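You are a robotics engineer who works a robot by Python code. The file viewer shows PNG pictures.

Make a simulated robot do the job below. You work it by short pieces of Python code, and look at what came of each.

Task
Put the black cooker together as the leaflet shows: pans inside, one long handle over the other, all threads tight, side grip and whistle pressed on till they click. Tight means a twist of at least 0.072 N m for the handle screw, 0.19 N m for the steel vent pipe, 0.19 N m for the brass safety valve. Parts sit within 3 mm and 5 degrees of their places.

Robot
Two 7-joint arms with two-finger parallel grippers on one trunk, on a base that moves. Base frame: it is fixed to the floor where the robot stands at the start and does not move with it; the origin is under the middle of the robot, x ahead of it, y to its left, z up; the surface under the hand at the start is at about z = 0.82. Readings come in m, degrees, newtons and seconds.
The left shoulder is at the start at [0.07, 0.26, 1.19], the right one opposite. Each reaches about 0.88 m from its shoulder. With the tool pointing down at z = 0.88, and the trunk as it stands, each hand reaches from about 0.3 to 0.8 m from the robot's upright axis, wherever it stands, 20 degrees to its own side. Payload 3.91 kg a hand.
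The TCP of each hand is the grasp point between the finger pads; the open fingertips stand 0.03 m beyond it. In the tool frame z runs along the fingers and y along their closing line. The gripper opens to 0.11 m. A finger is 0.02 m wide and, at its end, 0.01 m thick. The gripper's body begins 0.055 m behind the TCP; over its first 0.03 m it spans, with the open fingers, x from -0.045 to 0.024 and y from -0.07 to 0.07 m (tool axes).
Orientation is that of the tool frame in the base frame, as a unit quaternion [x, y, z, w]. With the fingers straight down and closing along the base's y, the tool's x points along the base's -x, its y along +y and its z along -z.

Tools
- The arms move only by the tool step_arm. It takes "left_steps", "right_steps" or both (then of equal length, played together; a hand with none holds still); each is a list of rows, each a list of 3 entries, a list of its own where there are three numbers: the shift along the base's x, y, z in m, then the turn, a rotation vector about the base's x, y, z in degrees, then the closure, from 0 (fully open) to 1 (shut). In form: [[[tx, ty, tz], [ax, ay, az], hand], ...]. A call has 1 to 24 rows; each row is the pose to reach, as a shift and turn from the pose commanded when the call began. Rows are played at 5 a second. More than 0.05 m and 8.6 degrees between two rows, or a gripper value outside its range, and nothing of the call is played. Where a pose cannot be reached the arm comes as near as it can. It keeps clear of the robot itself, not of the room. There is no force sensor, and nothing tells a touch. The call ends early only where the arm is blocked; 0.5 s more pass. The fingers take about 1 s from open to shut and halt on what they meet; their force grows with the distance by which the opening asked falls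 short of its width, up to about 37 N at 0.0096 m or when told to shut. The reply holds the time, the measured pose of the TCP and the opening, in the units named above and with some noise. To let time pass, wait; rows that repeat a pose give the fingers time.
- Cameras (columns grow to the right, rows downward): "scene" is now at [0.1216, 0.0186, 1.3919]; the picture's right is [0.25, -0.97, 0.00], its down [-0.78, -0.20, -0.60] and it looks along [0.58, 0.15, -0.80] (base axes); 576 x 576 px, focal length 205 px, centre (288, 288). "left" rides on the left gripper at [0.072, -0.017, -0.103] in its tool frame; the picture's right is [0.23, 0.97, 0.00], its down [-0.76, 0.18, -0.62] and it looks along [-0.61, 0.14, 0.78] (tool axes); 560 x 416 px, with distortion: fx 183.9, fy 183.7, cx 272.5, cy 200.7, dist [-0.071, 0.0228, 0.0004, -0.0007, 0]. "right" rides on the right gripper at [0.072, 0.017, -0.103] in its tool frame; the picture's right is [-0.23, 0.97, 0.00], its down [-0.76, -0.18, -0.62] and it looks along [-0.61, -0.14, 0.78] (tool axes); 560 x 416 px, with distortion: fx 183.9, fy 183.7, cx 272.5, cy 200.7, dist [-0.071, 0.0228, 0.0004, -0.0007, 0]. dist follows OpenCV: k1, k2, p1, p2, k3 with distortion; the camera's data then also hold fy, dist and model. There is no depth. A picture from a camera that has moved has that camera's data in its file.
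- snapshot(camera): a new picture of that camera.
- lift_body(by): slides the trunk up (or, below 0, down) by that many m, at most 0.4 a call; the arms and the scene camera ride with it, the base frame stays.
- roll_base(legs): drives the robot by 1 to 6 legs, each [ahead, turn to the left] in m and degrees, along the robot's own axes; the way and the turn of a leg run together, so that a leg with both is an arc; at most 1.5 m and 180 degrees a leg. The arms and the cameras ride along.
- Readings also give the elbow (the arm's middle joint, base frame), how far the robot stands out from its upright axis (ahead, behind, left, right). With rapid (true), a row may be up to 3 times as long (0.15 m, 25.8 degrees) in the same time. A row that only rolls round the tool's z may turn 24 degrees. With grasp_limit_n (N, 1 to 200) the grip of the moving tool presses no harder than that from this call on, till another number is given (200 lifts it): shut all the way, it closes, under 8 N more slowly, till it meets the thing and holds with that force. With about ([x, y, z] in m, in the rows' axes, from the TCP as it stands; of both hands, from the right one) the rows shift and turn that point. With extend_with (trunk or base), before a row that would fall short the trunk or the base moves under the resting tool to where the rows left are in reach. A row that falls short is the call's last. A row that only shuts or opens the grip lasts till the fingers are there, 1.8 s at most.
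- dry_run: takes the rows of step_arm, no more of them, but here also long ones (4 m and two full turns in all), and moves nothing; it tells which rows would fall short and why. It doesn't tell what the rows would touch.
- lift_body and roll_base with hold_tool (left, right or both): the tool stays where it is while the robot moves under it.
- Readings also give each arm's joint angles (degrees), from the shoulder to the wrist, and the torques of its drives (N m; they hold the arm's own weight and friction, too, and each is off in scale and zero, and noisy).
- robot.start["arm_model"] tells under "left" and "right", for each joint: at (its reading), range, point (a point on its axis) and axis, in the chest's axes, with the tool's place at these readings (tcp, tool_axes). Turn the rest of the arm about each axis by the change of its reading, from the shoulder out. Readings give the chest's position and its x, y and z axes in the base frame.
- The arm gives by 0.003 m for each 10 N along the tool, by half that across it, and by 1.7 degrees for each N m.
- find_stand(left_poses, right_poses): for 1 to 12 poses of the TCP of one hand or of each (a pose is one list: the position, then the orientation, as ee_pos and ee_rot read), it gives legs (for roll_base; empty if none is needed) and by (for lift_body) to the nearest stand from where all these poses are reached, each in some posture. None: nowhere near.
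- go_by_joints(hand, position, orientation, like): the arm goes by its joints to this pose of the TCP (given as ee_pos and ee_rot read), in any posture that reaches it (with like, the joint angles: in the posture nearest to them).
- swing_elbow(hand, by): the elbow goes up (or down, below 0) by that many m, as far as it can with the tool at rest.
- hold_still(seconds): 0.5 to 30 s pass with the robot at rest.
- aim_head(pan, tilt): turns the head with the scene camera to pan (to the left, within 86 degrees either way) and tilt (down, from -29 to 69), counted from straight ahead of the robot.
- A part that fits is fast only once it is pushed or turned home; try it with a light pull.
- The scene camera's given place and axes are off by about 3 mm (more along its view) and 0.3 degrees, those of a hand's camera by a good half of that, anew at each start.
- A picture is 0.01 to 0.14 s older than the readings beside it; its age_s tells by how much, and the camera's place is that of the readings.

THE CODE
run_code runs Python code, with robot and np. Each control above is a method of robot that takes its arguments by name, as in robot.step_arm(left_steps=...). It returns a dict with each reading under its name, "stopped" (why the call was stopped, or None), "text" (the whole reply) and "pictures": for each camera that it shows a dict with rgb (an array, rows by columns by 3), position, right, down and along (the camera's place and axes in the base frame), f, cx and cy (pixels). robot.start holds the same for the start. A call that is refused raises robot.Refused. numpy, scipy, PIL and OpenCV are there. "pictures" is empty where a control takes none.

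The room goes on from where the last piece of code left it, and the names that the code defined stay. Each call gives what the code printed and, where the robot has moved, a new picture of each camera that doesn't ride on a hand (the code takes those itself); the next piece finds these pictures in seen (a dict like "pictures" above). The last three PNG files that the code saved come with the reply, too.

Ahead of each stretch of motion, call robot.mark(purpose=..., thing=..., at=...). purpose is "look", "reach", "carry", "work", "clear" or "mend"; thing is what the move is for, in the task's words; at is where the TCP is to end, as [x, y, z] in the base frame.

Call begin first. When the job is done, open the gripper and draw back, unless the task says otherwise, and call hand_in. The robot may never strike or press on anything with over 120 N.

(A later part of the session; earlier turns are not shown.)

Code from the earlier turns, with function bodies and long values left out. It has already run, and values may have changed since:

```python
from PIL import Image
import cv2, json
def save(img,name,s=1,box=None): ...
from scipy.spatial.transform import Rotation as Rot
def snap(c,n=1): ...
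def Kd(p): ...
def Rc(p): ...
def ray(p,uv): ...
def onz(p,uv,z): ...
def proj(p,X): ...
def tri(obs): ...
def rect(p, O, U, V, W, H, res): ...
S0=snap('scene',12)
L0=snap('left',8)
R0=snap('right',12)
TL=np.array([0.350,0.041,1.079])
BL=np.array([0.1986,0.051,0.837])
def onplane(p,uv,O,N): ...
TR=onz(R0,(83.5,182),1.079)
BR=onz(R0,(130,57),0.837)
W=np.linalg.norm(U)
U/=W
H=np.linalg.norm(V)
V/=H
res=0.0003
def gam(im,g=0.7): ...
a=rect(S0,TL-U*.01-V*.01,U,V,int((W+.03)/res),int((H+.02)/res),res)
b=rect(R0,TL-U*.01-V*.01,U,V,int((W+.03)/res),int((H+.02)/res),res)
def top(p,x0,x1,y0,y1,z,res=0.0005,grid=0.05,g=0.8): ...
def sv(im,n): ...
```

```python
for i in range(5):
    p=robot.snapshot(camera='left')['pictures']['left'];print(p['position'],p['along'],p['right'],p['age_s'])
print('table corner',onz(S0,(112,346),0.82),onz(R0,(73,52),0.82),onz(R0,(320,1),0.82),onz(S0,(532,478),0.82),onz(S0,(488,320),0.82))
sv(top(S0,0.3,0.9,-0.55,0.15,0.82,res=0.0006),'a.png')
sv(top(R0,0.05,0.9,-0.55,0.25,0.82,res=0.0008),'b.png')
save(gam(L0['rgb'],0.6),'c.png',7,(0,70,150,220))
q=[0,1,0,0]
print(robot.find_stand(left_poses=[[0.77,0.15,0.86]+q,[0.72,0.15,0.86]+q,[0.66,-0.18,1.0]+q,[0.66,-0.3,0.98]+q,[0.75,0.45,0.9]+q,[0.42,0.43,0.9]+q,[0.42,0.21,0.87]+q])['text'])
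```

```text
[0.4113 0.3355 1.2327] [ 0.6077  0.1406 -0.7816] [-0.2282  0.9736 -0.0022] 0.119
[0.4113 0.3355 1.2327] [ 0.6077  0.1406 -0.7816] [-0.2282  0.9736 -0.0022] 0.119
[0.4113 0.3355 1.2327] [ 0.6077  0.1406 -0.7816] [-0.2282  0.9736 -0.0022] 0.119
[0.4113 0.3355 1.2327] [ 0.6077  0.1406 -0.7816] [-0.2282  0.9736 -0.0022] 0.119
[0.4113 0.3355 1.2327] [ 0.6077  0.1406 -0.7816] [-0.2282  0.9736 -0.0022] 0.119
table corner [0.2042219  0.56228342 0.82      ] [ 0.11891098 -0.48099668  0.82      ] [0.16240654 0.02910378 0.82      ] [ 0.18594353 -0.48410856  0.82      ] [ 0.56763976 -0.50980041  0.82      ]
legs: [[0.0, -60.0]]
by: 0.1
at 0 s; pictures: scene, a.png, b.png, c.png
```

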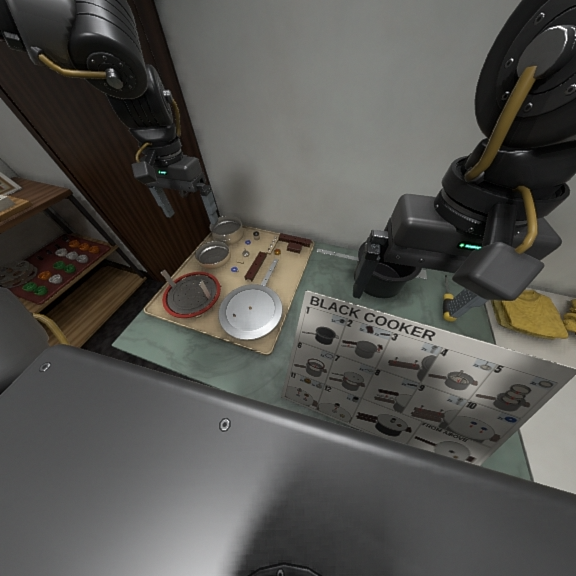

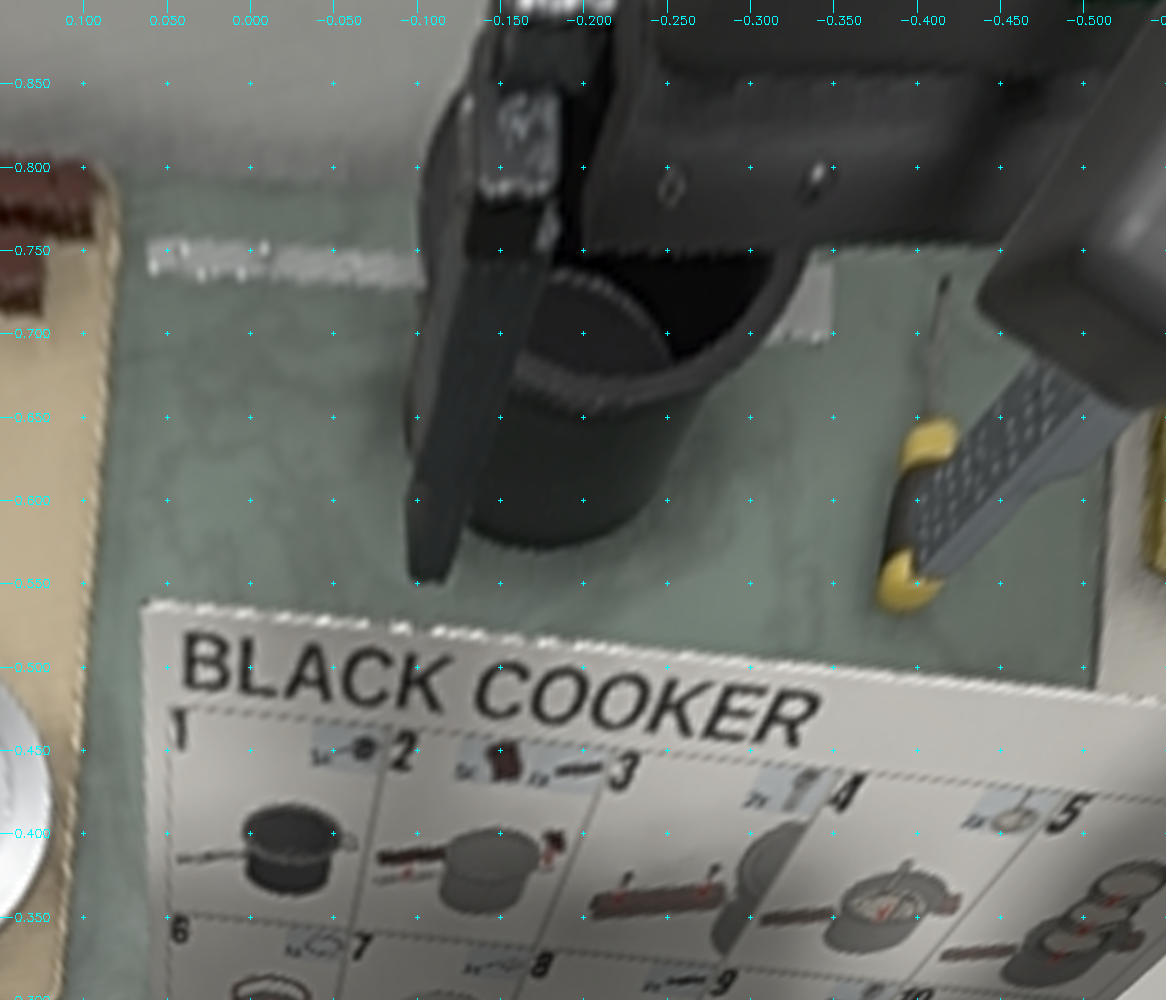

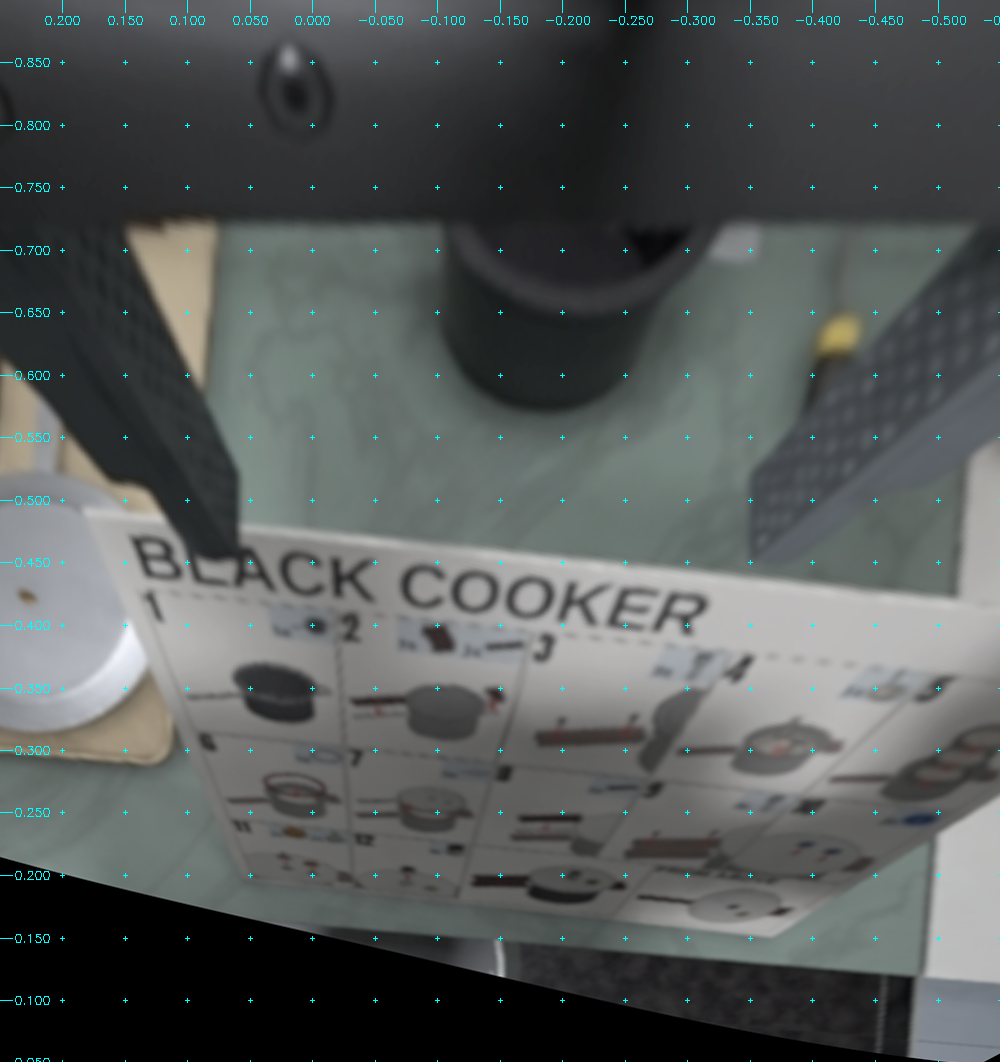

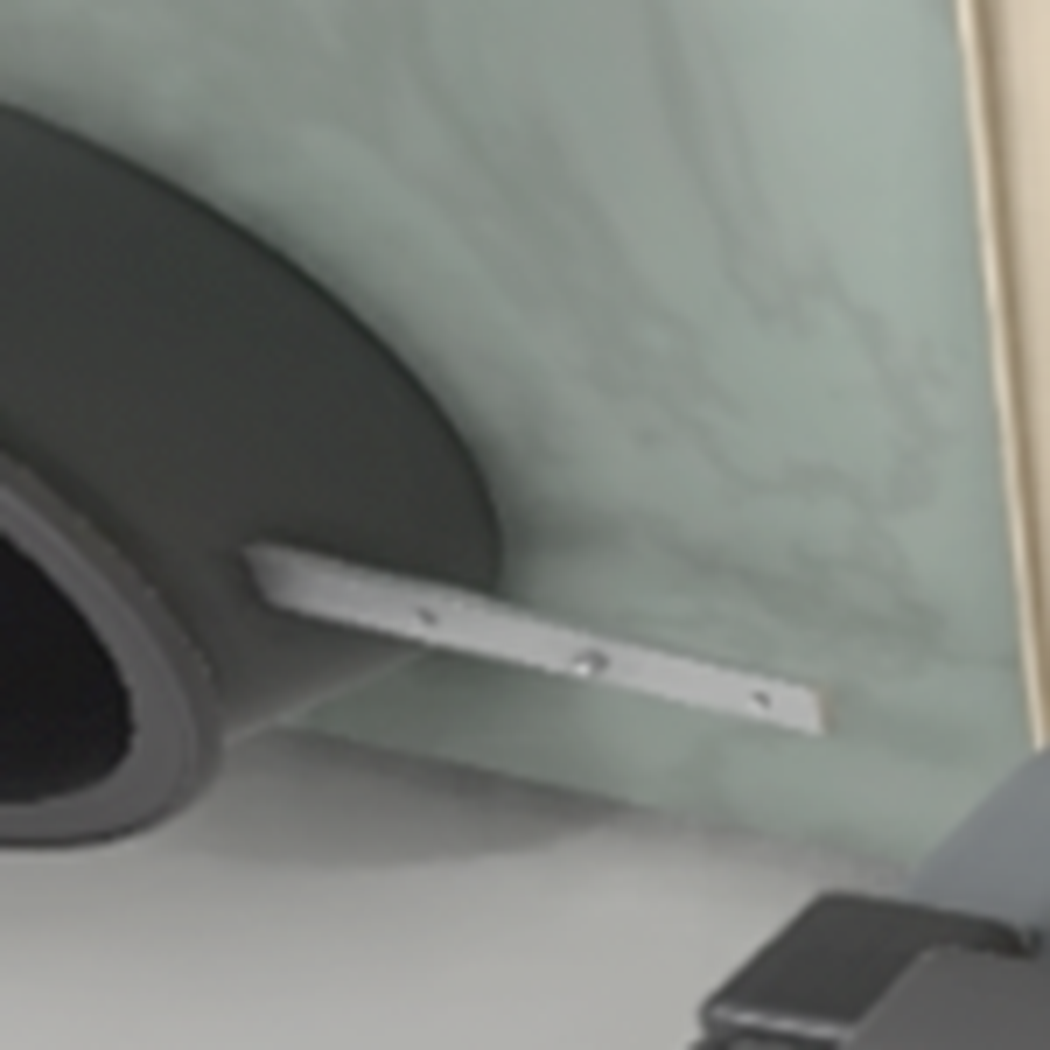

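```python
np.set_printoptions(precision=4,suppress=True,linewidth=160)
a=robot.snapshot(camera='left')['pictures']['left']['rgb'].astype(float);b=robot.snapshot(camera='left')['pictures']['left']['rgb'].astype(float);print('noise',(a-b).std())
def tv(i,j,x1=0.85,y1=0.65,res=0.0005,z=0.825): return np.array([x1-j*res,y1-i*res,z])
def t2(a,b): return tri([(S0,proj(S0,tv(*a))[0]),(L0,proj(L0,tv(*b))[0])])
for n,a,b in [('hA hole1',(750,579),(776,584)),('hA hole2',(758,485),(784,489)),('hA hole3',(765,393),(793,393)),('lid tang hole',(877,607),(899,613)),('lid pin',(881,512),(908,516)),
  ('stud c',(852,855),(883,873)),('stud o',(775,932),(802,951)),('washer1',(621,574),(629,571)),('washer2',(609,267),(614,254)),('whistle top',(637,148),(670,143)),('hB hole',(884,121),(918,110)),('tab L',(118,725),(202,829)),('tab R',(440,748),(560,858)),('rackhole',(380,920),(383,925)),('rackhole',(473,928),(475,933)),('screw1',(803,300),(830,300))]:
    print(n,*t2(a,b))
def s2(i,j): return proj(S0,tv(i,j,0.9,0.15,0.0006,0.82))[0]
print('tang end',tri([(S0,s2(152,258)),(L0,(823/7-.43,70+712/7-.43))]))
AM=robot.start['arm_model']
def fk(h,q,allp=False):
    m=AM[h];R=np.eye(3);t=np.zeros(3);pts=[];ax=[]
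    for i in range(7):
        a=np.array(m['axis'][i]);a/=np.linalg.norm(a);p=np.array(m['point'][i])
        pts.append(R@p+t);ax.append(R@a)
        Ri=Rot.from_rotvec(a*np.radians(q[i]-m['at'][i])).as_matrix()
        t=t+R@(p-Ri@p);R=R@Ri
    P=R@np.array(m['tcp'])+t;Rt=R@np.array(m['tool_axes']).T
    return (P,Rt,np.array(pts),np.array(ax)) if allp else (P,Rt)
for h in ['left','right']:
    print(h,fk(h,[0]*7,True))
def RZ(yaw): return Rot.from_euler('z',yaw,degrees=True)*Rot.from_quat([0,1,0,0])
print(robot.step_arm.__doc__, robot.dry_run.__doc__)
```

```text
noise 2.5148231970696098
hA hole1 [0.5496 0.2664 0.8423] [array([ 0.5, -0.5]), array([ 0.7, -0.9])]
hA hole2 [0.5948 0.2626 0.8428] [array([ 0.4, -0.5]), array([ 0.6, -0.8])]
hA hole3 [0.6392 0.2587 0.844 ] [array([ 0.4, -0.6]), array([ 0.7, -1. ])]
lid tang hole [0.5375 0.2062 0.8393] [array([ 0.3, -0.3]), array([ 0.5, -0.6])]
lid pin [0.5823 0.2032 0.8422] [array([ 0.4, -0.5]), array([ 0.6, -0.8])]
stud c [0.4125 0.2158 0.8459] [array([ 0.3, -0.2]), array([ 0.5, -0.6])]
stud o [0.3757 0.2537 0.8445] [array([ 0.2, -0.2]), array([ 0.4, -0.4])]
washer1 [0.5613 0.3364 0.8294] [array([ 0.3, -0.3]), array([ 0.5, -0.6])]
washer2 [0.7177 0.344  0.8275] [array([ 0.4, -0.6]), array([ 0.6, -0.9])]
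whistle top [0.7507 0.3174 0.8511] [array([ 0.3, -0.7]), array([ 0.6, -1.1])]
hB hole [0.769  0.2007 0.8472] [array([ 0.3, -0.9]), array([ 0.6, -1.3])]
tab L [0.4305 0.5024 0.9131] [array([-0.1, -0. ]), array([-0.3,  0.1])]
tab R [0.4185 0.3625 0.9176] [array([ 0.2, -0.1]), array([ 0.3, -0.2])]
rackhole [0.3879 0.457  0.8292] [array([-0.1,  0. ]), array([-0.2,  0.1])]
rackhole [0.3841 0.4114 0.8286] [array([-0.2,  0. ]), array([-0.3,  0.2])]
screw1 [0.6841 0.2407 0.8437] [array([ 0.3, -0.5]), array([ 0.5, -0.8])]
tang end (array([0.6677, 0.053 , 0.8952]), [array([ 0.4, -0.8]), array([ 0.7, -1.3])])
left (array([ 0.0701,  0.2602, -0.878 ]), array([[-1.    , -0.0001,  0.0003],
       [-0.0001,  1.    ,  0.0002],
       [-0.0003,  0.0002, -1.    ]]), array([[ 0.0698,  0.1877,  0.0001],
       [ 0.0698,  0.26  ,  0.0001],
       [ 0.0699,  0.26  , -0.1135],
       [ 0.1009,  0.2601, -0.3784],
       [ 0.0701,  0.2602, -0.6105],
       [ 0.07  ,  0.2601, -0.688 ],
       [ 0.07  ,  0.2601, -0.743 ]]), array([[ 0.    , -1.    , -0.0001],
       [ 1.    ,  0.    ,  0.0002],
       [-0.0003, -0.0002,  1.    ],
       [ 0.0001, -1.    , -0.0002],
       [ 1.    ,  0.0001,  0.0004],
       [ 0.0001, -1.    , -0.0002],
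       [-0.0003, -0.0002,  1.    ]]))
right (array([ 0.0699, -0.2603, -0.8779]), array([[-1.    ,  0.0001,  0.0003],
       [ 0.0001,  1.    , -0.    ],
       [-0.0003, -0.    , -1.    ]]), array([[ 0.0698, -0.1879,  0.0001],
       [ 0.0698, -0.2603,  0.0001],
       [ 0.0697, -0.2603, -0.1134],
       [ 0.1008, -0.2603, -0.3783],
       [ 0.0698, -0.2603, -0.6104],
       [ 0.0698, -0.2603, -0.6879],
       [ 0.0698, -0.2603, -0.7429]]), array([[ 0.    , -1.    , -0.0001],
       [-1.    ,  0.    , -0.0001],
       [ 0.0001,  0.0001, -1.    ],
       [-0.    , -1.    , -0.    ],
       [-1.    ,  0.0001, -0.0002],
       [-0.    , -1.    ,  0.0001],
       [ 0.0003, -0.    , -1.    ]]))
None None
at 0 s; pictures: none, as the robot has not moved
```

```python
class St: pass
CM={}
CM['left']=dict(p=np.array([0.4838,0.3505,1.1288]),yaw=0.,t=np.zeros(3),g=0.)
CM['right']=dict(p=np.array([0.3017,-0.0945,1.1978]),yaw=0.,t=np.zeros(3),g=0.)
LAST=robot.start; LOG=[]
def ROT(yaw,t): return Rot.from_rotvec(np.radians(t))*RZ(yaw)
def yawtilt(q,near):
    R=Rot.from_quat(q); z=R.apply([0,0,1]); ax=np.cross([0,0,-1],z); s=np.linalg.norm(ax)
    t=ax/s*np.arctan2(s,-z[2]) if s>1e-9 else np.zeros(3)
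    Y=Rot.from_rotvec(-t)*R*RZ(0).inv(); y=np.degrees(Y.as_rotvec()[2]); y+=360*np.round((near-y)/360)
    return y,np.degrees(t)
def G(w): return float(np.clip(1-w/0.11,0,1))
def W(p=None,yaw=None,t=None,g=None,r=0.0,v=1.0,d=None): return dict(p=p,yaw=yaw,t=t,g=g,r=r,v=v,d=d)
def _vec(s): return np.r_[s['p'],s['yaw'],s['t'],s['g']]
def _cost(a,b):
    d=b-a; return max(np.linalg.norm(d[:3])/0.046,(ROT(b[3],b[4:7])*ROT(a[3],a[4:7]).inv()).magnitude()*57.3/8.0 if abs(d[3])<90 else np.linalg.norm(d[3:7])/8.0,abs(d[7])/0.25,1e-9)
def dense(h,wps):
    V=[_vec(CM[h])];RR=[0];SP=[1]
    for w in wps:
        v=V[-1].copy()
        if w['p'] is not None: v[:3]=w['p']
        if w['d'] is not None: v[:3]+=w['d']
        if w['yaw'] is not None: v[3]=w['yaw']
        if w['t'] is not None: v[4:7]=w['t']
        if w['g'] is not None: v[7]=w['g']
        V.append(v);RR.append(w['r']);SP.append(w['v'])
    D=[V[0]];S=[SP[1]]
    for i in range(1,len(V)):
        a,b=V[i-1],V[i]
        if i<len(V)-1 and RR[i]>0:
            c=V[i+1];f0=min(0.5,RR[i]/max(np.linalg.norm(b[:3]-a[:3]),1e-6));f1=min(0.5,RR[i]/max(np.linalg.norm(c[:3]-b[:3]),1e-6))
            s=b+(a-b)*f0;e=b+(c-b)*f1;st=D[-1]
            for u in np.linspace(0,1,40)[1:]: D.append(st+(s-st)*u);S.append(SP[i])
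            for u in np.linspace(0,1,20)[1:]: D.append((1-u)**2*s+2*u*(1-u)*b+u*u*e);S.append(SP[i]*(1-u)+SP[i+1]*u)
        else:
            st=D[-1]
            for u in np.linspace(0,1,40)[1:]: D.append(st+(b-st)*u);S.append(SP[i])
    D=np.array(D);T=np.r_[0,np.cumsum([_cost(D[i-1],D[i])/S[i] for i in range(1,len(D))])]
    return D,T
def sample(D,T,N):
    e=min(2.0,N/3.);k=np.arange(N)+.5;w=np.minimum(1,np.minimum(k,N-k)/e*0.75+0.25);u=np.cumsum(w)/w.sum()*T[-1]
    return np.stack([np.interp(u,T,D[:,j]) for j in range(8)],1)
def nrows(T):
    N=max(1,int(np.ceil(T[-1]-1e-6)))
    while True:
        e=min(2.0,N/3.);k=np.arange(N)+.5;w=np.minimum(1,np.minimum(k,N-k)/e*0.75+0.25)
        if w.max()/w.sum()*T[-1]<=1.02: return N
        N+=1
def torows(h,X):
    c=CM[h];R0=ROT(c['yaw'],c['t']).inv()
    return [[list(map(float,x[:3]-c['p'])),list(map(float,np.degrees((ROT(x[3],x[4:7])*R0).as_rotvec()))),float(np.clip(x[7],0,1))] for x in X]
def meas(h,r=None):
    r=r or LAST;y,t=yawtilt(r[h+'_ee_rot'],CM[h]['yaw']);return np.array(r[h+'_ee_pos']),y,t
def rep(hs,r=None):
    r=r or LAST
    for h in hs:
        p,y,t=meas(h,r);c=CM[h]
        print(h,'p',p,'err mm',np.round((p-c['p'])*1e3,1),'yaw %.1f (%.2f)'%(y,y-c['yaw']),'tilt',np.round(t[:2],2),'open',r[h+'_opening'],'\n   q',r[h+'_joint angles'],'tq',r[h+'_joint torques'],'elb',r[h+'_elbow'])
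    print('   t',r['clock'],'chest',r['chest position'],'stopped',r['stopped'])
def sync(h):
    p,y,t=meas(h);CM[h].update(p=p,yaw=y,t=t)
def play(X,quiet=False,**kw):
    global LAST
    N=len(next(iter(X.values())));nc=int(np.ceil(N/24));m=int(np.ceil(N/nc))
    for s in range(0,N,m):
        r=robot.step_arm(**{h+'_steps':torows(h,x[s:s+m]) for h,x in X.items()},**kw);LAST=r
        for h,x in X.items():
            v=x[s:s+m][-1];CM[h]=dict(p=v[:3].copy(),yaw=float(v[3]),t=v[4:7].copy(),g=float(v[7]))
        LOG.append((r,{h:dict(CM[h]) for h in CM}))
        if r['stopped']:
            print('STOPPED',r['text']);rep(X.keys());raise RuntimeError('stopped')
    if not quiet: rep(X.keys())
    return r
def plan(left=None,right=None,N=None):
    DT={h:dense(h,w) for h,w in [('left',left),('right',right)] if w}
    n=max(max(nrows(T) for D,T in DT.values()),N or 0)
    return {h:sample(D,T,n) for h,(D,T) in DT.items()}
def dry(left=None,right=None,N=None):
    X=plan(left,right,N);n=len(next(iter(X.values())));idx=np.unique(np.round(np.linspace(0,n-1,min(n,24))).astype(int))
    r=robot.dry_run(**{h+'_steps':torows(h,x[idx]) for h,x in X.items()});print(n,'rows:',r['text']);return r
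def go(left=None,right=None,N=None,quiet=False,**kw): return play(plan(left,right,N),quiet,**kw)
def grip(h,g,n=1,quiet=False,**kw):
    v=_vec(CM[h]);v[7]=g;return play({h:np.array([v]*n)},quiet,**kw)
PIC={}
def shot(c,name,n=4):
    p=snap(c,n);p['read']=LAST;p['cam']=c
    if c!='scene': p['cmd']=dict(CM[c])
    PIC[name]=p;return p
for n,p,c in [('S0',S0,'scene'),('L0',L0,'left'),('R0',R0,'right')]:
    p['read']=robot.start;p['cam']=c;PIC[n]=p
    if c!='scene': p['cmd']=dict(CM[c])
r=dry(left=[W([0.58,0.27,1.0],-95,g=G(0.06))]);print(r.keys())
dry(left=[W([0.595,0.263,0.93],-184.8,g=G(0.06)),W([0.595,0.263,0.858])])
dry(right=[W([0.45,-0.25,1.19],r=0.1),W([0.56,-0.31,1.1])]);
```

```text
14 rows: left hand would fall short: row 12, 13, 14 (row 12: joint 1, 2 at its end (1 is at the shoulder); short by 0.016 m and 8.0 degrees; another posture of the arm reaches the last pose; with extend_with the robot looks for a place from which the rows are in reach)
dict_keys(['stopped', 'text', 'left hand would fall short', 'pictures'])
26 rows: left hand would fall short: row 16, 17, 18, 19, 20, 21, 22, 23, 24 (row 16: joint 1, 2 at its end (1 is at the shoulder); short by 0.005 m and 3.0 degrees; another posture of the arm reaches the last pose; with extend_with the robot looks for a place from which the rows are in reach)
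10 rows: right hand would fall short: row 5, 6, 7, 8, 9, 10 (row 5: joint 3, 7 at its end (1 is at the shoulder); short by 0.045 m and 0.0 degrees; another posture of the arm reaches the last pose; with extend_with the robot looks for a place from which the rows are in reach)
at 0 s; pictures: scene
```

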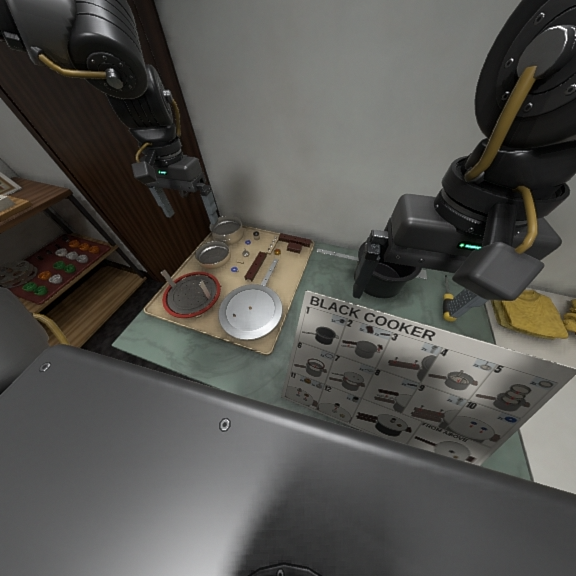

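```python
from scipy.optimize import least_squares
RNG={h:np.array(AM[h]['range']) for h in AM}
Z0={h:fk(h,[0]*7,True) for h in AM}
def _rod(a,th):
    K=np.array([[0,-a[2],a[1]],[a[2],0,-a[0]],[-a[1],a[0],0]]);return np.eye(3)+np.sin(th)*K+(1-np.cos(th))*K@K
def fk2(h,q):
    P0,R0,pt,ax=Z0[h];R=np.eye(3);t=np.zeros(3);pts=[];axs=[]
    for i in range(7):
        pts.append(R@pt[i]+t);axs.append(R@ax[i]);Ri=_rod(ax[i],np.radians(q[i]));t=t+R@(pt[i]-Ri@pt[i]);R=R@Ri
    return R@P0+t,R@R0,np.array(pts),np.array(axs)
def jac(h,q):
    P,R,pts,axs=fk2(h,q);return np.vstack([np.cross(axs,P-pts).T,axs.T])
def ik(h,p,R,q0,stand,free7=True,it=80):
    # stand=(x,y,z,heading); prefers the middle of the ranges
    B=Rot.from_euler('z',stand[3],degrees=True);pl=B.inv().apply(np.array(p)-stand[:3]);Rl=(B.inv()*R).as_matrix()
    q=np.array(q0,float);lo,hi=RNG[h].T.copy()
    if free7: lo[6]=-999;hi[6]=999
    for k in range(it):
        P,Rt,pts,axs=fk2(h,q);e=np.r_[pl-P,Rot.from_matrix(Rl@Rt.T).as_rotvec()*0.3]
        J=np.vstack([np.cross(axs,P-pts).T,axs.T*0.3]);Ji=J.T@np.linalg.inv(J@J.T+1e-4*np.eye(6))
        u=(q-(lo+hi)/2)/((hi-lo)/2);u[3]=0;u[6]=0;n=-u**5*(0.3 if k<it-15 else 0)
        dq=Ji@e+(np.eye(7)-Ji@J)@n;dq*=min(1,0.3/max(1e-9,np.abs(dq).max()));q=np.clip(q+np.degrees(dq),lo,hi)
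    P,Rt,pts,axs=fk2(h,q);err=np.linalg.norm(pl-P)+0.1*Rot.from_matrix(Rl@Rt.T).magnitude()
    return q,err,B.apply(pts[3])+stand[:3]
rng=np.random.default_rng(0)
def sols(h,p,R,stand,n=14):
    out=[]
    for i in range(n):
        q,e,el=ik(h,p,R,rng.uniform(RNG[h][:,0],RNG[h][:,1])*0.9,stand)
        q[6]=(q[6]+180)%360-180
        if e<5e-4 and not any(np.abs(q-o[0])[:6].max()<25 for o in out): out.append((q,el))
    return out
for st in [(0,0,1.19,0),(0.05,0,1.25,-18)]:
  print(st)
  for h,n,p in [('left','hA',(0.595,0.263,0.858)),('left','tang',(0.664,-0.01,0.93)),('left','pot',(0.65,-0.176,1.0)),('left','rack',(0.42,0.36,0.93)),('left','hB',(0.766,0.155,0.858)),('right','lug',(0.64,-0.29,0.93))]:
    for q,el in sols(h,p,RZ(0),np.array(st)): print(' ',h,n,np.round(q),np.round(el,2))
```

```text
(0, 0, 1.19, 0)
  left hA [  94.   26. -114.   78.  -69.    8.  143.] [0.42 0.4  1.2 ]
  left tang [  61.  -22.  -17.   46.   14. -110.   14.] [0.39 0.11 1.05]
  left tang [ 83. -19.  -9.   2. -58. -82.  77.] [0.43 0.14 1.18]
  left rack [ 110.   55. -118.  125.  -74.    3.  158.] [0.3  0.55 1.26]
  left rack [114. -19. 124. 126.  56.   4. 169.] [0.41 0.16 1.32]
  left rack [-52. 137.  29. 126. -49.   5. 160.] [0.31 0.51 1.35]
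  right lug [ 102.   23. -119.   66.  -72.   20.  133.] [ 0.42 -0.38  1.25]
  right lug [ 103.  -16.  123.   67.   68.   23. -142.] [ 0.43 -0.18  1.26]
(0.05, 0, 1.25, -18)
  left hA [  91.  -11.  120.  107.   61.   -8. -166.] [0.54 0.07 1.24]
  left hA [  82.   60. -105.  106.  -69.  -10.  153.] [0.5  0.46 1.21]
  left tang [  96.   18. -115.   80.  -68.    9.  171.] [0.57 0.19 1.28]
  left pot [ 102.  -10. -122.   51.  -70.   30.  171.] [0.51 0.02 1.31]
  left rack [-28. 109. -10. 143. -51. -18. 158.] [0.39 0.54 1.34]
  left rack [102.  13. 119. 143.  60. -17. 139.] [0.57 0.22 1.31]
  left hB [  83.   28. -108.   51.  -70.    8.  133.] [0.57 0.27 1.2 ]
  left hB [  85.   -7.  112.   52.   69.    9. -120.] [0.55 0.1  1.2 ]
  left hB [  40.    9.    0.   66.   21. -108.   -8.] [0.47 0.2  0.99]
  left hB [  40.    6.   12.   67.  -11. -108.   15.] [0.46 0.19 0.98]
  right lug [  92.   -3. -118.   44.  -71.   21.  123.] [ 0.41 -0.34  1.25]
  right lug [  48.  -12.   -9.   64.   -4. -113.    1.] [ 0.34 -0.28  1.03]
at 0 s; pictures: none, as the robot has not moved
```

```python
st=np.array([0.001,0,1.19,0])
qa,e,el=ik('left',(0.585,0.265,1.0),RZ(-184.8),[100,26,-114,78,-69,8,-40],st);print(qa,e,el)
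q0=np.array(LAST['left_joint angles'])
for u in np.linspace(0,1,11):
    P,R,pts,ax=fk2('left',q0+(qa-q0)*u);print(round(u,1),P+st[:3],R[:,2],pts[3]+st[:3])
for n,uv,z in [('shelf top',(72,192),0.9),('shelf top',(72,192),0.75),('shelf mid',(117,247),0.5),('shelf foot',(146,277),0.0)]: print(n,onz(S0,uv,z))
```

```text
[ 114.0264   26.8839 -120.8124   87.4191  -71.5626   22.1492  -36.4583] 1.7402017368807909e-16 [0.3965 0.4074 1.3181]
0.0 [0.4845 0.3508 1.1284] [-0.      0.0003 -1.    ] [0.2644 0.4628 1.4462]
0.1 [0.4587 0.4673 1.1507] [ 0.1211 -0.0587 -0.9909] [0.1805 0.529  1.4346]
0.2 [0.4183 0.5468 1.1276] [ 0.2089 -0.1619 -0.9645] [0.113  0.5821 1.3867]
0.3 [0.392  0.5778 1.0689] [ 0.2618 -0.3019 -0.9167] [0.0768 0.6188 1.3144]
0.4 [0.3941 0.5594 0.9989] [ 0.2676 -0.4561 -0.8487] [0.0795 0.6369 1.2354]
0.5 [0.4209 0.5017 0.9418] [ 0.2138 -0.5907 -0.7781] [0.1194 0.636  1.1687]
0.6 [0.458  0.4225 0.9105] [ 0.105  -0.6672 -0.7375] [0.1863 0.6168 1.1303]
0.7 [0.4922 0.3435 0.9043] [-0.0244 -0.653  -0.757 ] [0.2639 0.5813 1.1293]
0.8 [0.5207 0.2842 0.9164] [-0.1165 -0.5304 -0.8397] [0.3344 0.5323 1.1661]
0.9 [0.5497 0.2573 0.9451] [-0.115  -0.3035 -0.9459] [0.382  0.4732 1.2334]
1.0 [0.585 0.265 1.   ] [-0.  0. -1.] [0.3965 0.4074 1.3181]
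shelf top [0.7562 1.2047 0.9   ]
shelf top [0.9498 1.5663 0.75  ]
shelf mid [0.8029 1.3191 0.5   ]
shelf foot [0.923  1.5182 0.    ]
at 0 s; pictures: none, as the robot has not moved
```

```python
robot.mark(purpose='reach',thing='long handle',at=[0.595,0.263,0.858])
LAST=robot.lift_body(by=0.07);sync('left');sync('right');rep(['left','right'])
st=np.array(list(LAST['chest position'])+[0])
tp=[0.58,0.265,1.07]
qa,e,el=ik('left',tp,RZ(-184.8),[100,26,-114,78,-69,8,-40],st);print(qa,e,el)
try:
    LAST=robot.go_by_joints(hand='left',position=tp,orientation=list(map(float,RZ(-184.8).as_quat())),like=list(map(float,qa)))
    CM['left'].update(p=np.array(tp),yaw=-184.8,t=np.zeros(3));print(LAST['text']);rep(['left'])
    p=shot('left','L1');save(gam(p['rgb']),'a.png',2.5)
except robot.Refused as e: print(e)
```

```text
left p [0.4846 0.3515 1.1971] err mm [0. 0. 0.] yaw 0.0 (0.00) tilt [-0.11  0.  ] open 0.1103 
   q [-32.6, 144.9, 35.6, 108.4, -62.7, 37.3, 150.2] tq [15.37, 6.81, 5.06, -3.88, -0.02, 0.21, 0.28] elb [0.2636, 0.4631, 1.5146]
right p [ 0.3016 -0.0943  1.2669] err mm [0. 0. 0.] yaw 0.1 (0.00) tilt [-0.11  0.11] open 0.1101 
   q [129.4, 16.6, -70.6, 130.9, -83.7, 47.8, -146.1] tq [13.36, 1.24, 5.39, -5.67, 0.06, 0.09, -0.11] elb [0.352, -0.3415, 1.5031]
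   t 1.5 chest [0.0012, -0.0003, 1.2599] stopped None
[ 114.2943   27.502  -120.6432   89.027   -71.501    21.7329  -35.5229] 3.3172643156925223e-16 [0.3946 0.4108 1.3889]
clock: 7.1
left_ee_pos: [0.5793, 0.2654, 1.0704]
left_ee_rot: [0.999, -0.043, 0.001, 0.001]
left_opening: 0.1103
left_joint angles: [115.5, 26.9, -122.9, 89.2, -69.6, 22.7, -35.0]
left_joint torques: [22.2, -3.84, 5.82, -3.06, -0.05, 0.16, 0.18]
left_elbow: [0.3912, 0.4064, 1.3938]
right_ee_pos: [0.3018, -0.0945, 1.2674]
right_ee_rot: [-0.001, 1.0, 0.0, 0.0]
right_opening: 0.1101
right_joint angles: [129.6, 16.7, -70.5, 130.8, -83.7, 48.0, -146.2]
right_joint torques: [12.77, 0.76, 5.18, -4.55, 0.11, -0.02, -0.01]
right_elbow: [0.3485, -0.3395, 1.5021]
trunk travel left (down, up): [-0.77, 0.17]
robot x, y, heading: [0.0002, 0.0012, -0.0]
stands out: [0.682, 0.284, 0.491, 0.417]
chest position: [-0.0001, -0.0003, 1.2585]
chest axes: [[1.0, 0.0, -0.0002], [0.0, 1.0, -0.0002], [0.0002, 0.0002, 1.0]]
head pan, tilt: [14.5, 53.5]
left p [0.5793 0.2654 1.0704] err mm [-0.7  0.4  0.4] yaw -184.9 (-0.13) tilt [-0.12 -0.11] open 0.1103 
   q [115.5, 26.9, -122.9, 89.2, -69.6, 22.7, -35.0] tq [22.2, -3.84, 5.82, -3.06, -0.05, 0.16, 0.18] elb [0.3912, 0.4064, 1.3938]
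   t 7.1 chest [-0.0001, -0.0003, 1.2585] stopped None
at 7 s; pictures: scene, a.png
```

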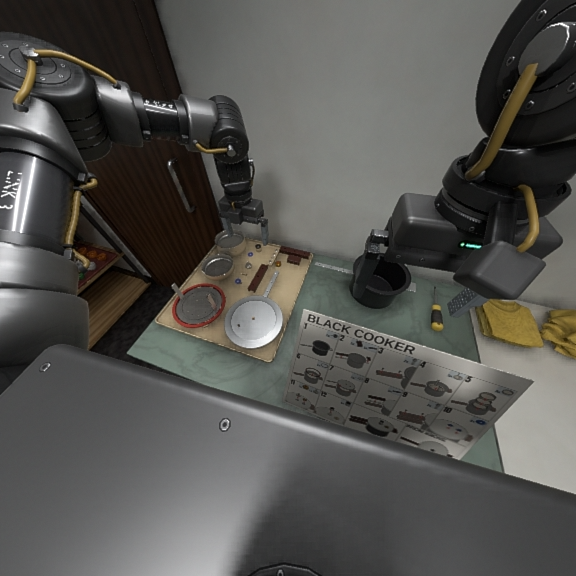

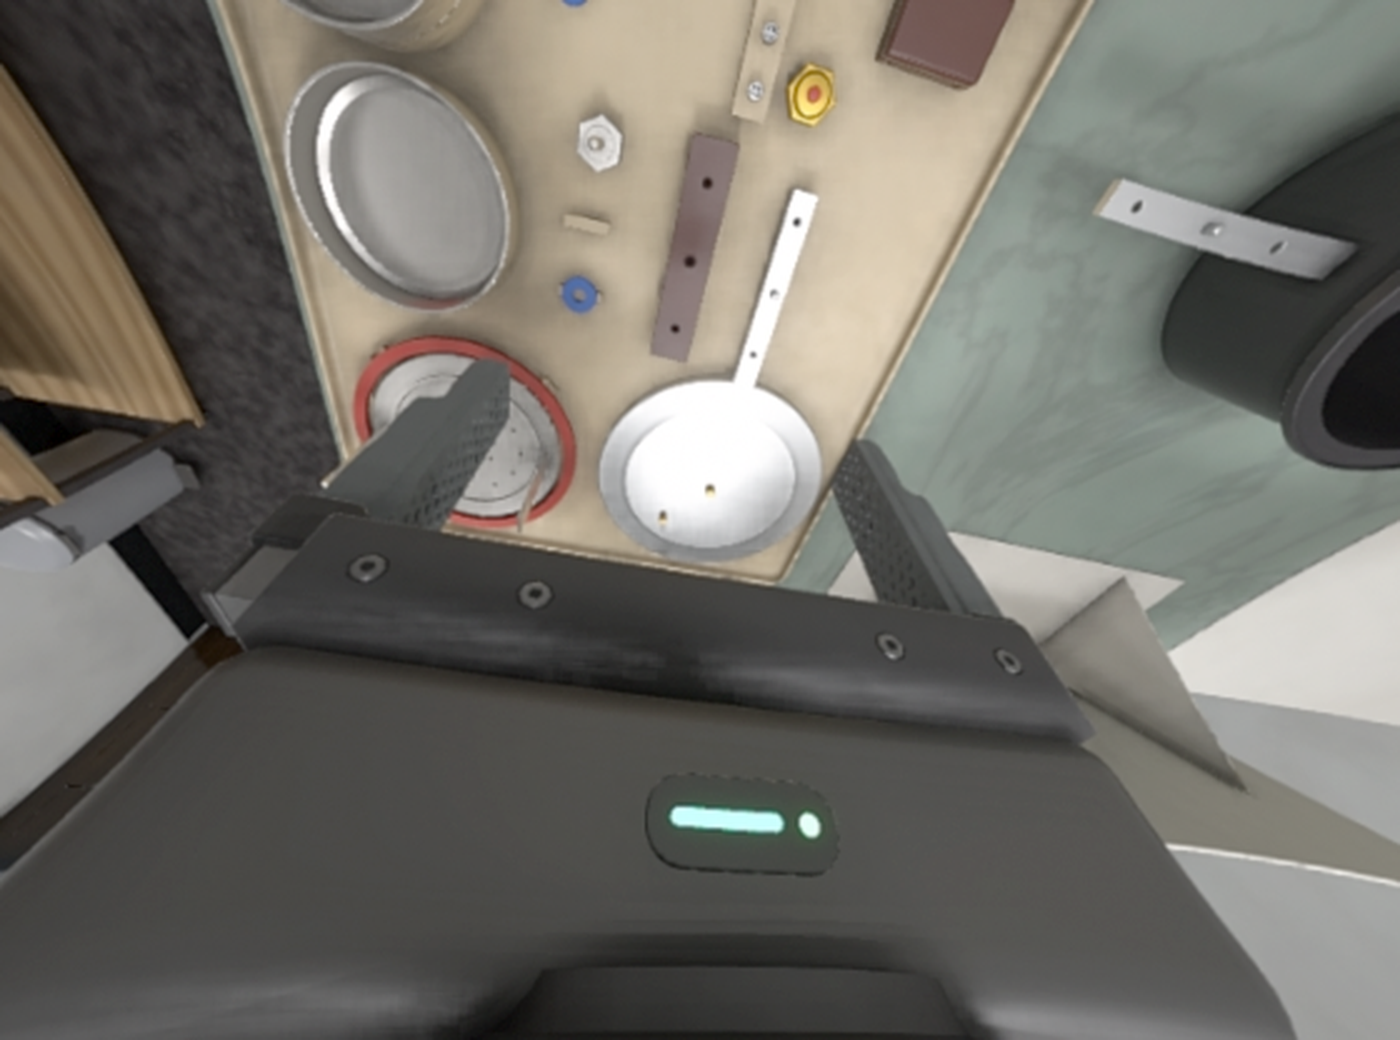

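```python
S1=shot('scene','S1',8);R1=shot('right','R1',8);L1=PIC['L1']
a=np.vstack([gam(R0['rgb'],0.6)[:70,150:400],gam(R1['rgb'],0.6)[:70,150:400]]);save(a,'a.png',5)
sv(top(L1,0.45,0.8,-0.15,0.45,0.843,res=0.0004,g=1),'b.png')
sv(top(S1,0.5,0.8,-0.4,0.1,0.92,res=0.0004,g=0.5),'c.png')
def camtool(p):
    h=p['cam'];r=p['read'];R=Rot.from_quat(r[h+'_ee_rot']);c=p['cmd'];R2=ROT(c['yaw'],c['t'])
    return R.inv().apply(p['position']-r[h+'_ee_pos']),R.inv().apply(p['along']),R2.inv().apply(p['position']-c['p']),R2.inv().apply(p['along'])
for n in ['L0','L1','R0','R1']: print(n,*camtool(PIC[n]))
```

```text
L0 [ 0.0725 -0.0149 -0.1036] [-0.6077  0.1422  0.7813] [ 0.0725 -0.015  -0.1039] [-0.6077  0.1406  0.7816]
L1 [ 0.0743 -0.0164 -0.1037] [-0.6077  0.1406  0.7816] [ 0.0734 -0.0168 -0.1042] [-0.6064  0.1407  0.7826]
R0 [ 0.0728  0.0173 -0.1043] [-0.6074 -0.1428  0.7814] [ 0.0728  0.0175 -0.1043] [-0.6077 -0.1416  0.7814]
R1 [ 0.073   0.0158 -0.1043] [-0.6067 -0.1417  0.7822] [ 0.073   0.0154 -0.1047] [-0.6083 -0.1402  0.7813]
at 7 s; pictures: a.png, b.png, c.png
```

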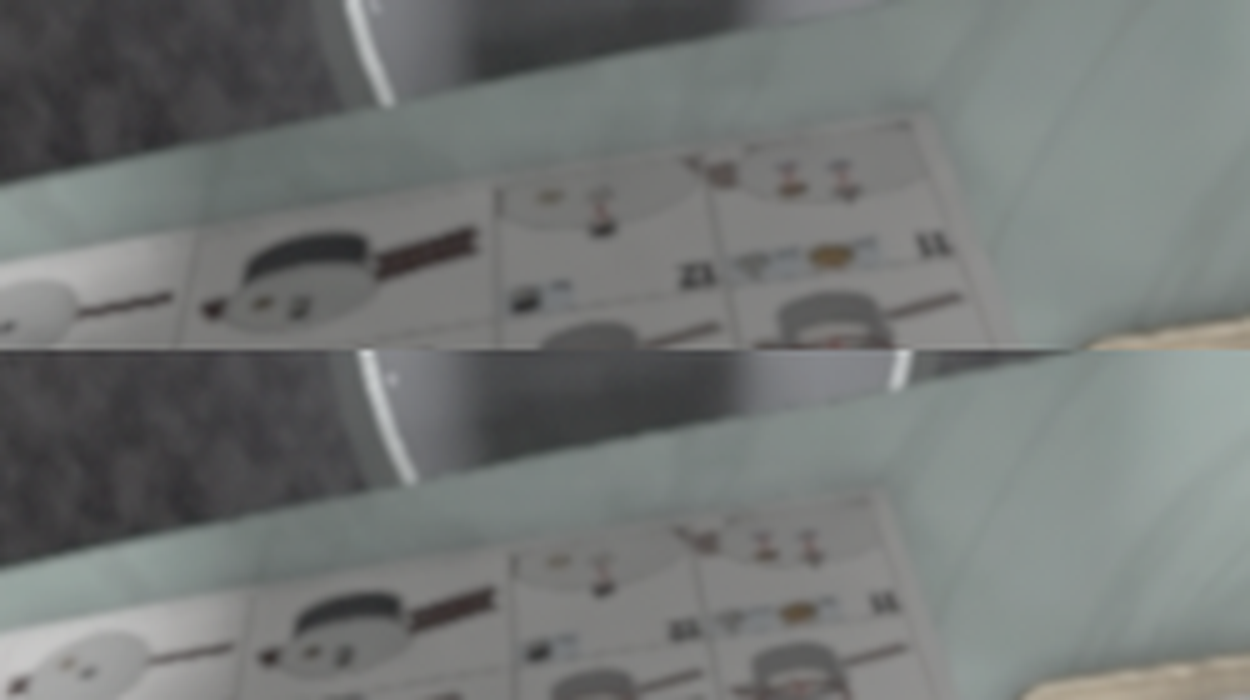

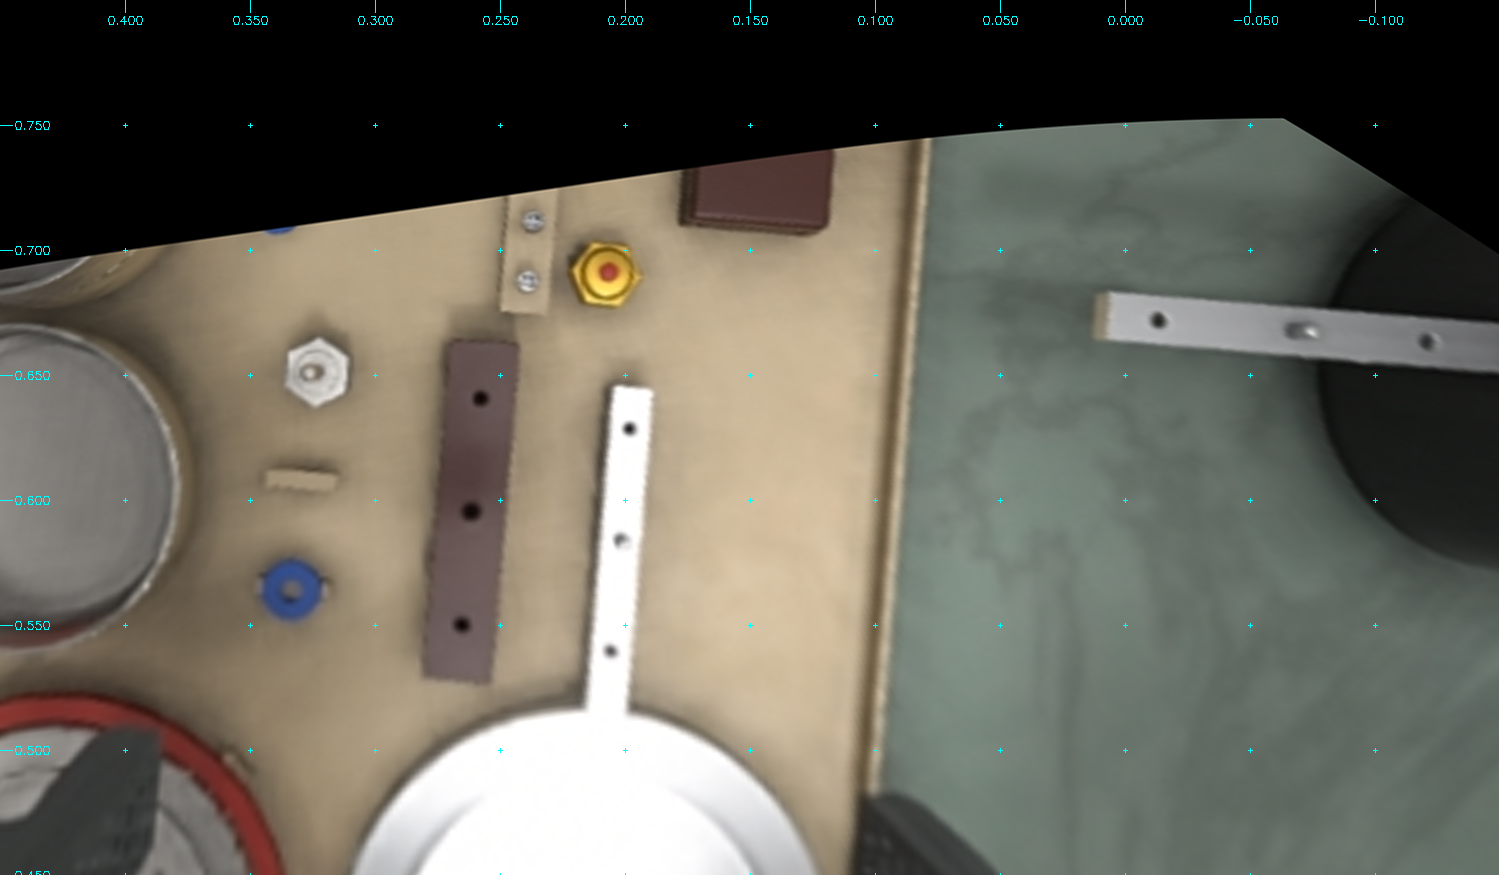

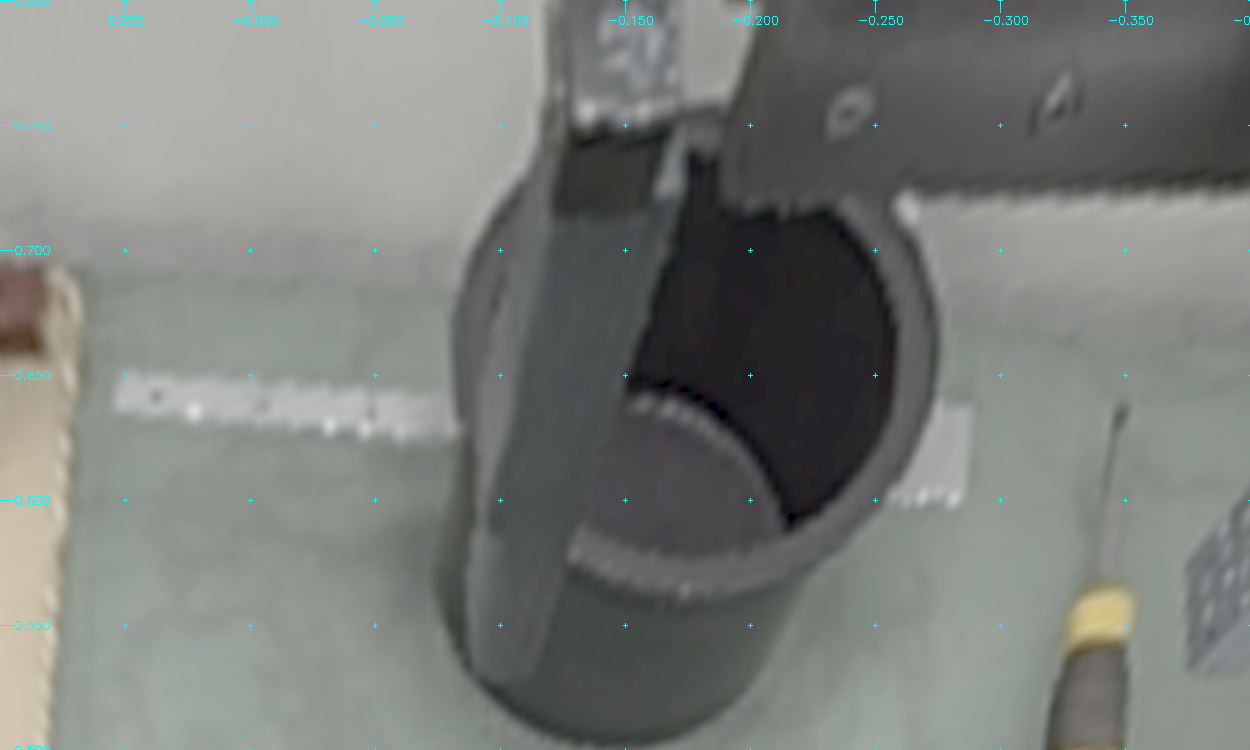

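```python
from scipy import ndimage as ndi
def patch(p,c,half,res=0.0002,f=False):
    n=int(2*half/res)+1;q=dict(p);q['rgb']=p['rgbf'].astype(np.float32)
    return rect(q,[c[0]+half,c[1]+half,c[2]],[0,-1,0],[-1,0,0],n,n,res)
def blob(p,c,r,sign=-1,search=0.004,fn=None):
    res=0.0002;half=search+2*r;im=patch(p,c,half,res);g=im.mean(2) if fn is None else fn(im)
    d=sign*(ndi.gaussian_filter(g,r*0.55/res)-ndi.gaussian_filter(g,r*1.2/res))
    n=g.shape[0];jj,ii=np.mgrid[:n,:n];m=np.hypot(ii-n//2,jj-n//2)*res<=search;d2=np.where(m,d,-1e9)
    j,i=np.unravel_index(d2.argmax(),d.shape)
    di=(d[j,i-1]-d[j,i+1])/(2*(d[j,i-1]-2*d[j,i]+d[j,i+1]));dj=(d[j-1,i]-d[j+1,i])/(2*(d[j-1,i]-2*d[j,i]+d[j+1,i]))
    X=np.array([c[0]+half-(j+dj)*res,c[1]+half-(i+di)*res,c[2]]);return proj(p,X)[0],X,d[j,i]
OBS=[] # (picture name, point name, uv, sigma px)
PT={}
def obs(pn,name,c,r,sign=-1,search=0.004,fn=None,sig=0.25):
    uv,X,s=blob(PIC[pn],np.array(c,float),r,sign,search,fn);OBS[:]=[o for o in OBS if not(o[0]==pn and o[1]==name)];OBS.append((pn,name,uv,sig));PT.setdefault(name,np.array(c,float));return X,s
blue=lambda im: im[...,2]-im[...,0]
for pn in ['L0','L1','S0','S1']:
    sg=0.25 if pn[0]=='L' else 0.5
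    for n,c,r,s,fn in [('hA1',(0.55,0.266,0.843),.003,-1,None),('hA2',(0.595,0.262,0.843),.003,-1,None),('hA3',(0.640,0.258,0.843),.003,-1,None),('lt1',(0.538,0.206,0.839),.0025,-1,None),('w1',(0.5625,0.335,0.829),.012,1,blue)]:
        print(pn,n,*obs(pn,n,c,r,s,0.005,fn,sg))
# pot tang
a=(30+0,70+0)
T1=tri([(L0,(762/7-.43,70+698/7-.43)),(L1,(1137/2.5-.3,206/2.5-.3))]);T3=tri([(L0,(428/7-.43,70+616/7-.43)),(L1,(1277/2.5-.3,247/2.5-.3))]);print(T1,T3)
for pn in ['L0','L1']:
    print(obs(pn,'pt3',T1[0],.0025),obs(pn,'pt1',T3[0],.0025))
MNT={'left':np.zeros(6),'right':np.zeros(6),'scene':np.zeros(6)}
M0={'left':(np.array([0.0733,-0.0160,-0.1038]),None),'right':(np.array([0.0729,0.0165,-0.1043]),None)}
def avgmount(h):
    ps=[];Rs=[]
    for p in PIC.values():
        if p['cam']==h:
            r=p['read'];R=Rot.from_quat(r[h+'_ee_rot']);ps.append(R.inv().apply(p.get('pos0',p['position'])-r[h+'_ee_pos']));Rs.append((R.inv()*Rot.from_matrix(p.get('R0',Rc(p)))).as_quat())
    return np.mean(ps,0),Rot.from_quat(Rs).mean(),np.std(ps,0)
print(avgmount('left'))
```

```text
L0 hA1 [0.5516 0.2654 0.843 ] 23.230068
L0 hA2 [0.5969 0.2617 0.843 ] 21.788172
L0 hA3 [0.643  0.2575 0.843 ] 8.796852
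L0 lt1 [0.5388 0.2049 0.839 ] 55.00904
L0 w1 [0.5632 0.3352 0.829 ] 53.77226
L1 hA1 [0.5502 0.2654 0.843 ] 36.918507
L1 hA2 [0.5954 0.2616 0.843 ] 31.855185
L1 hA3 [0.6408 0.2579 0.843 ] 34.40235
L1 lt1 [0.5383 0.205  0.839 ] 64.238525
L1 w1 [0.5612 0.3356 0.829 ] 46.677265
S0 hA1 [0.5467 0.2666 0.843 ] 5.545212
S0 hA2 [0.5916 0.2627 0.843 ] 7.010971
S0 hA3 [0.6363 0.2605 0.843 ] 5.3094597
S0 lt1 [0.5359 0.2074 0.839 ] 22.171722
S0 w1 [0.5598 0.3373 0.829 ] 41.054726
S1 hA1 [0.5486 0.267  0.843 ] 3.8069038
S1 hA2 [0.5921 0.2637 0.843 ] 7.9924507
S1 hA3 [0.6361 0.2599 0.843 ] 5.654434
S1 lt1 [0.534  0.2068 0.839 ] 15.004623
S1 w1 [0.5597 0.3375 0.829 ] 26.825527
(array([0.6694, 0.0336, 0.8965]), [array([-0.1, -0. ]), array([-0.1, -0. ])]) (array([ 0.6622, -0.0568,  0.8963]), [array([-0.2,  0. ]), array([-0.3, -0. ])])
(array([0.6695, 0.0338, 0.8965]), np.float32(21.37513)) (array([ 0.6623, -0.0567,  0.8963]), np.float32(17.298302))
(array([0.669 , 0.0335, 0.8965]), np.float32(58.954636)) (array([ 0.6619, -0.0566,  0.8963]), np.float32(32.06215))
(array([ 0.0734, -0.0157, -0.1036]), Rotation.from_matrix(array([[ 0.2276, -0.7608, -0.6077],
                            [ 0.9738,  0.1783,  0.1414],
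                            [ 0.0008, -0.6239,  0.7815]])), array([0.0009, 0.0008, 0.0001]))
at 7 s; pictures: none, as the robot has not moved
```

```python
go(left=[W([0.5957,0.2616,0.93],-184.9,g=G(0.052),r=0.04),W([0.5957,0.2616,0.859],v=0.6)])
p=shot('left','L2');save(gam(p['rgb'],0.9),'a.png',2.5)
sv(top(p,0.5,0.7,0.16,0.36,0.843,res=0.0002,g=0.9,grid=0.02),'b.png')
```

```text
left p [0.5951 0.2622 0.8592] err mm [-0.6  0.6  0.2] yaw -184.8 (0.09) tilt [-0.11  0.12] open 0.052 
   q [91.6, 21.9, -127.3, 74.3, -54.6, 10.9, -39.5] tq [23.29, -0.83, 5.0, -1.25, 0.06, -0.01, 0.26] elb [0.4331, 0.3805, 1.253]
   t 9.1 chest [-0.0004, 0.0005, 1.2589] stopped None
at 9 s; pictures: scene, a.png, b.png
```

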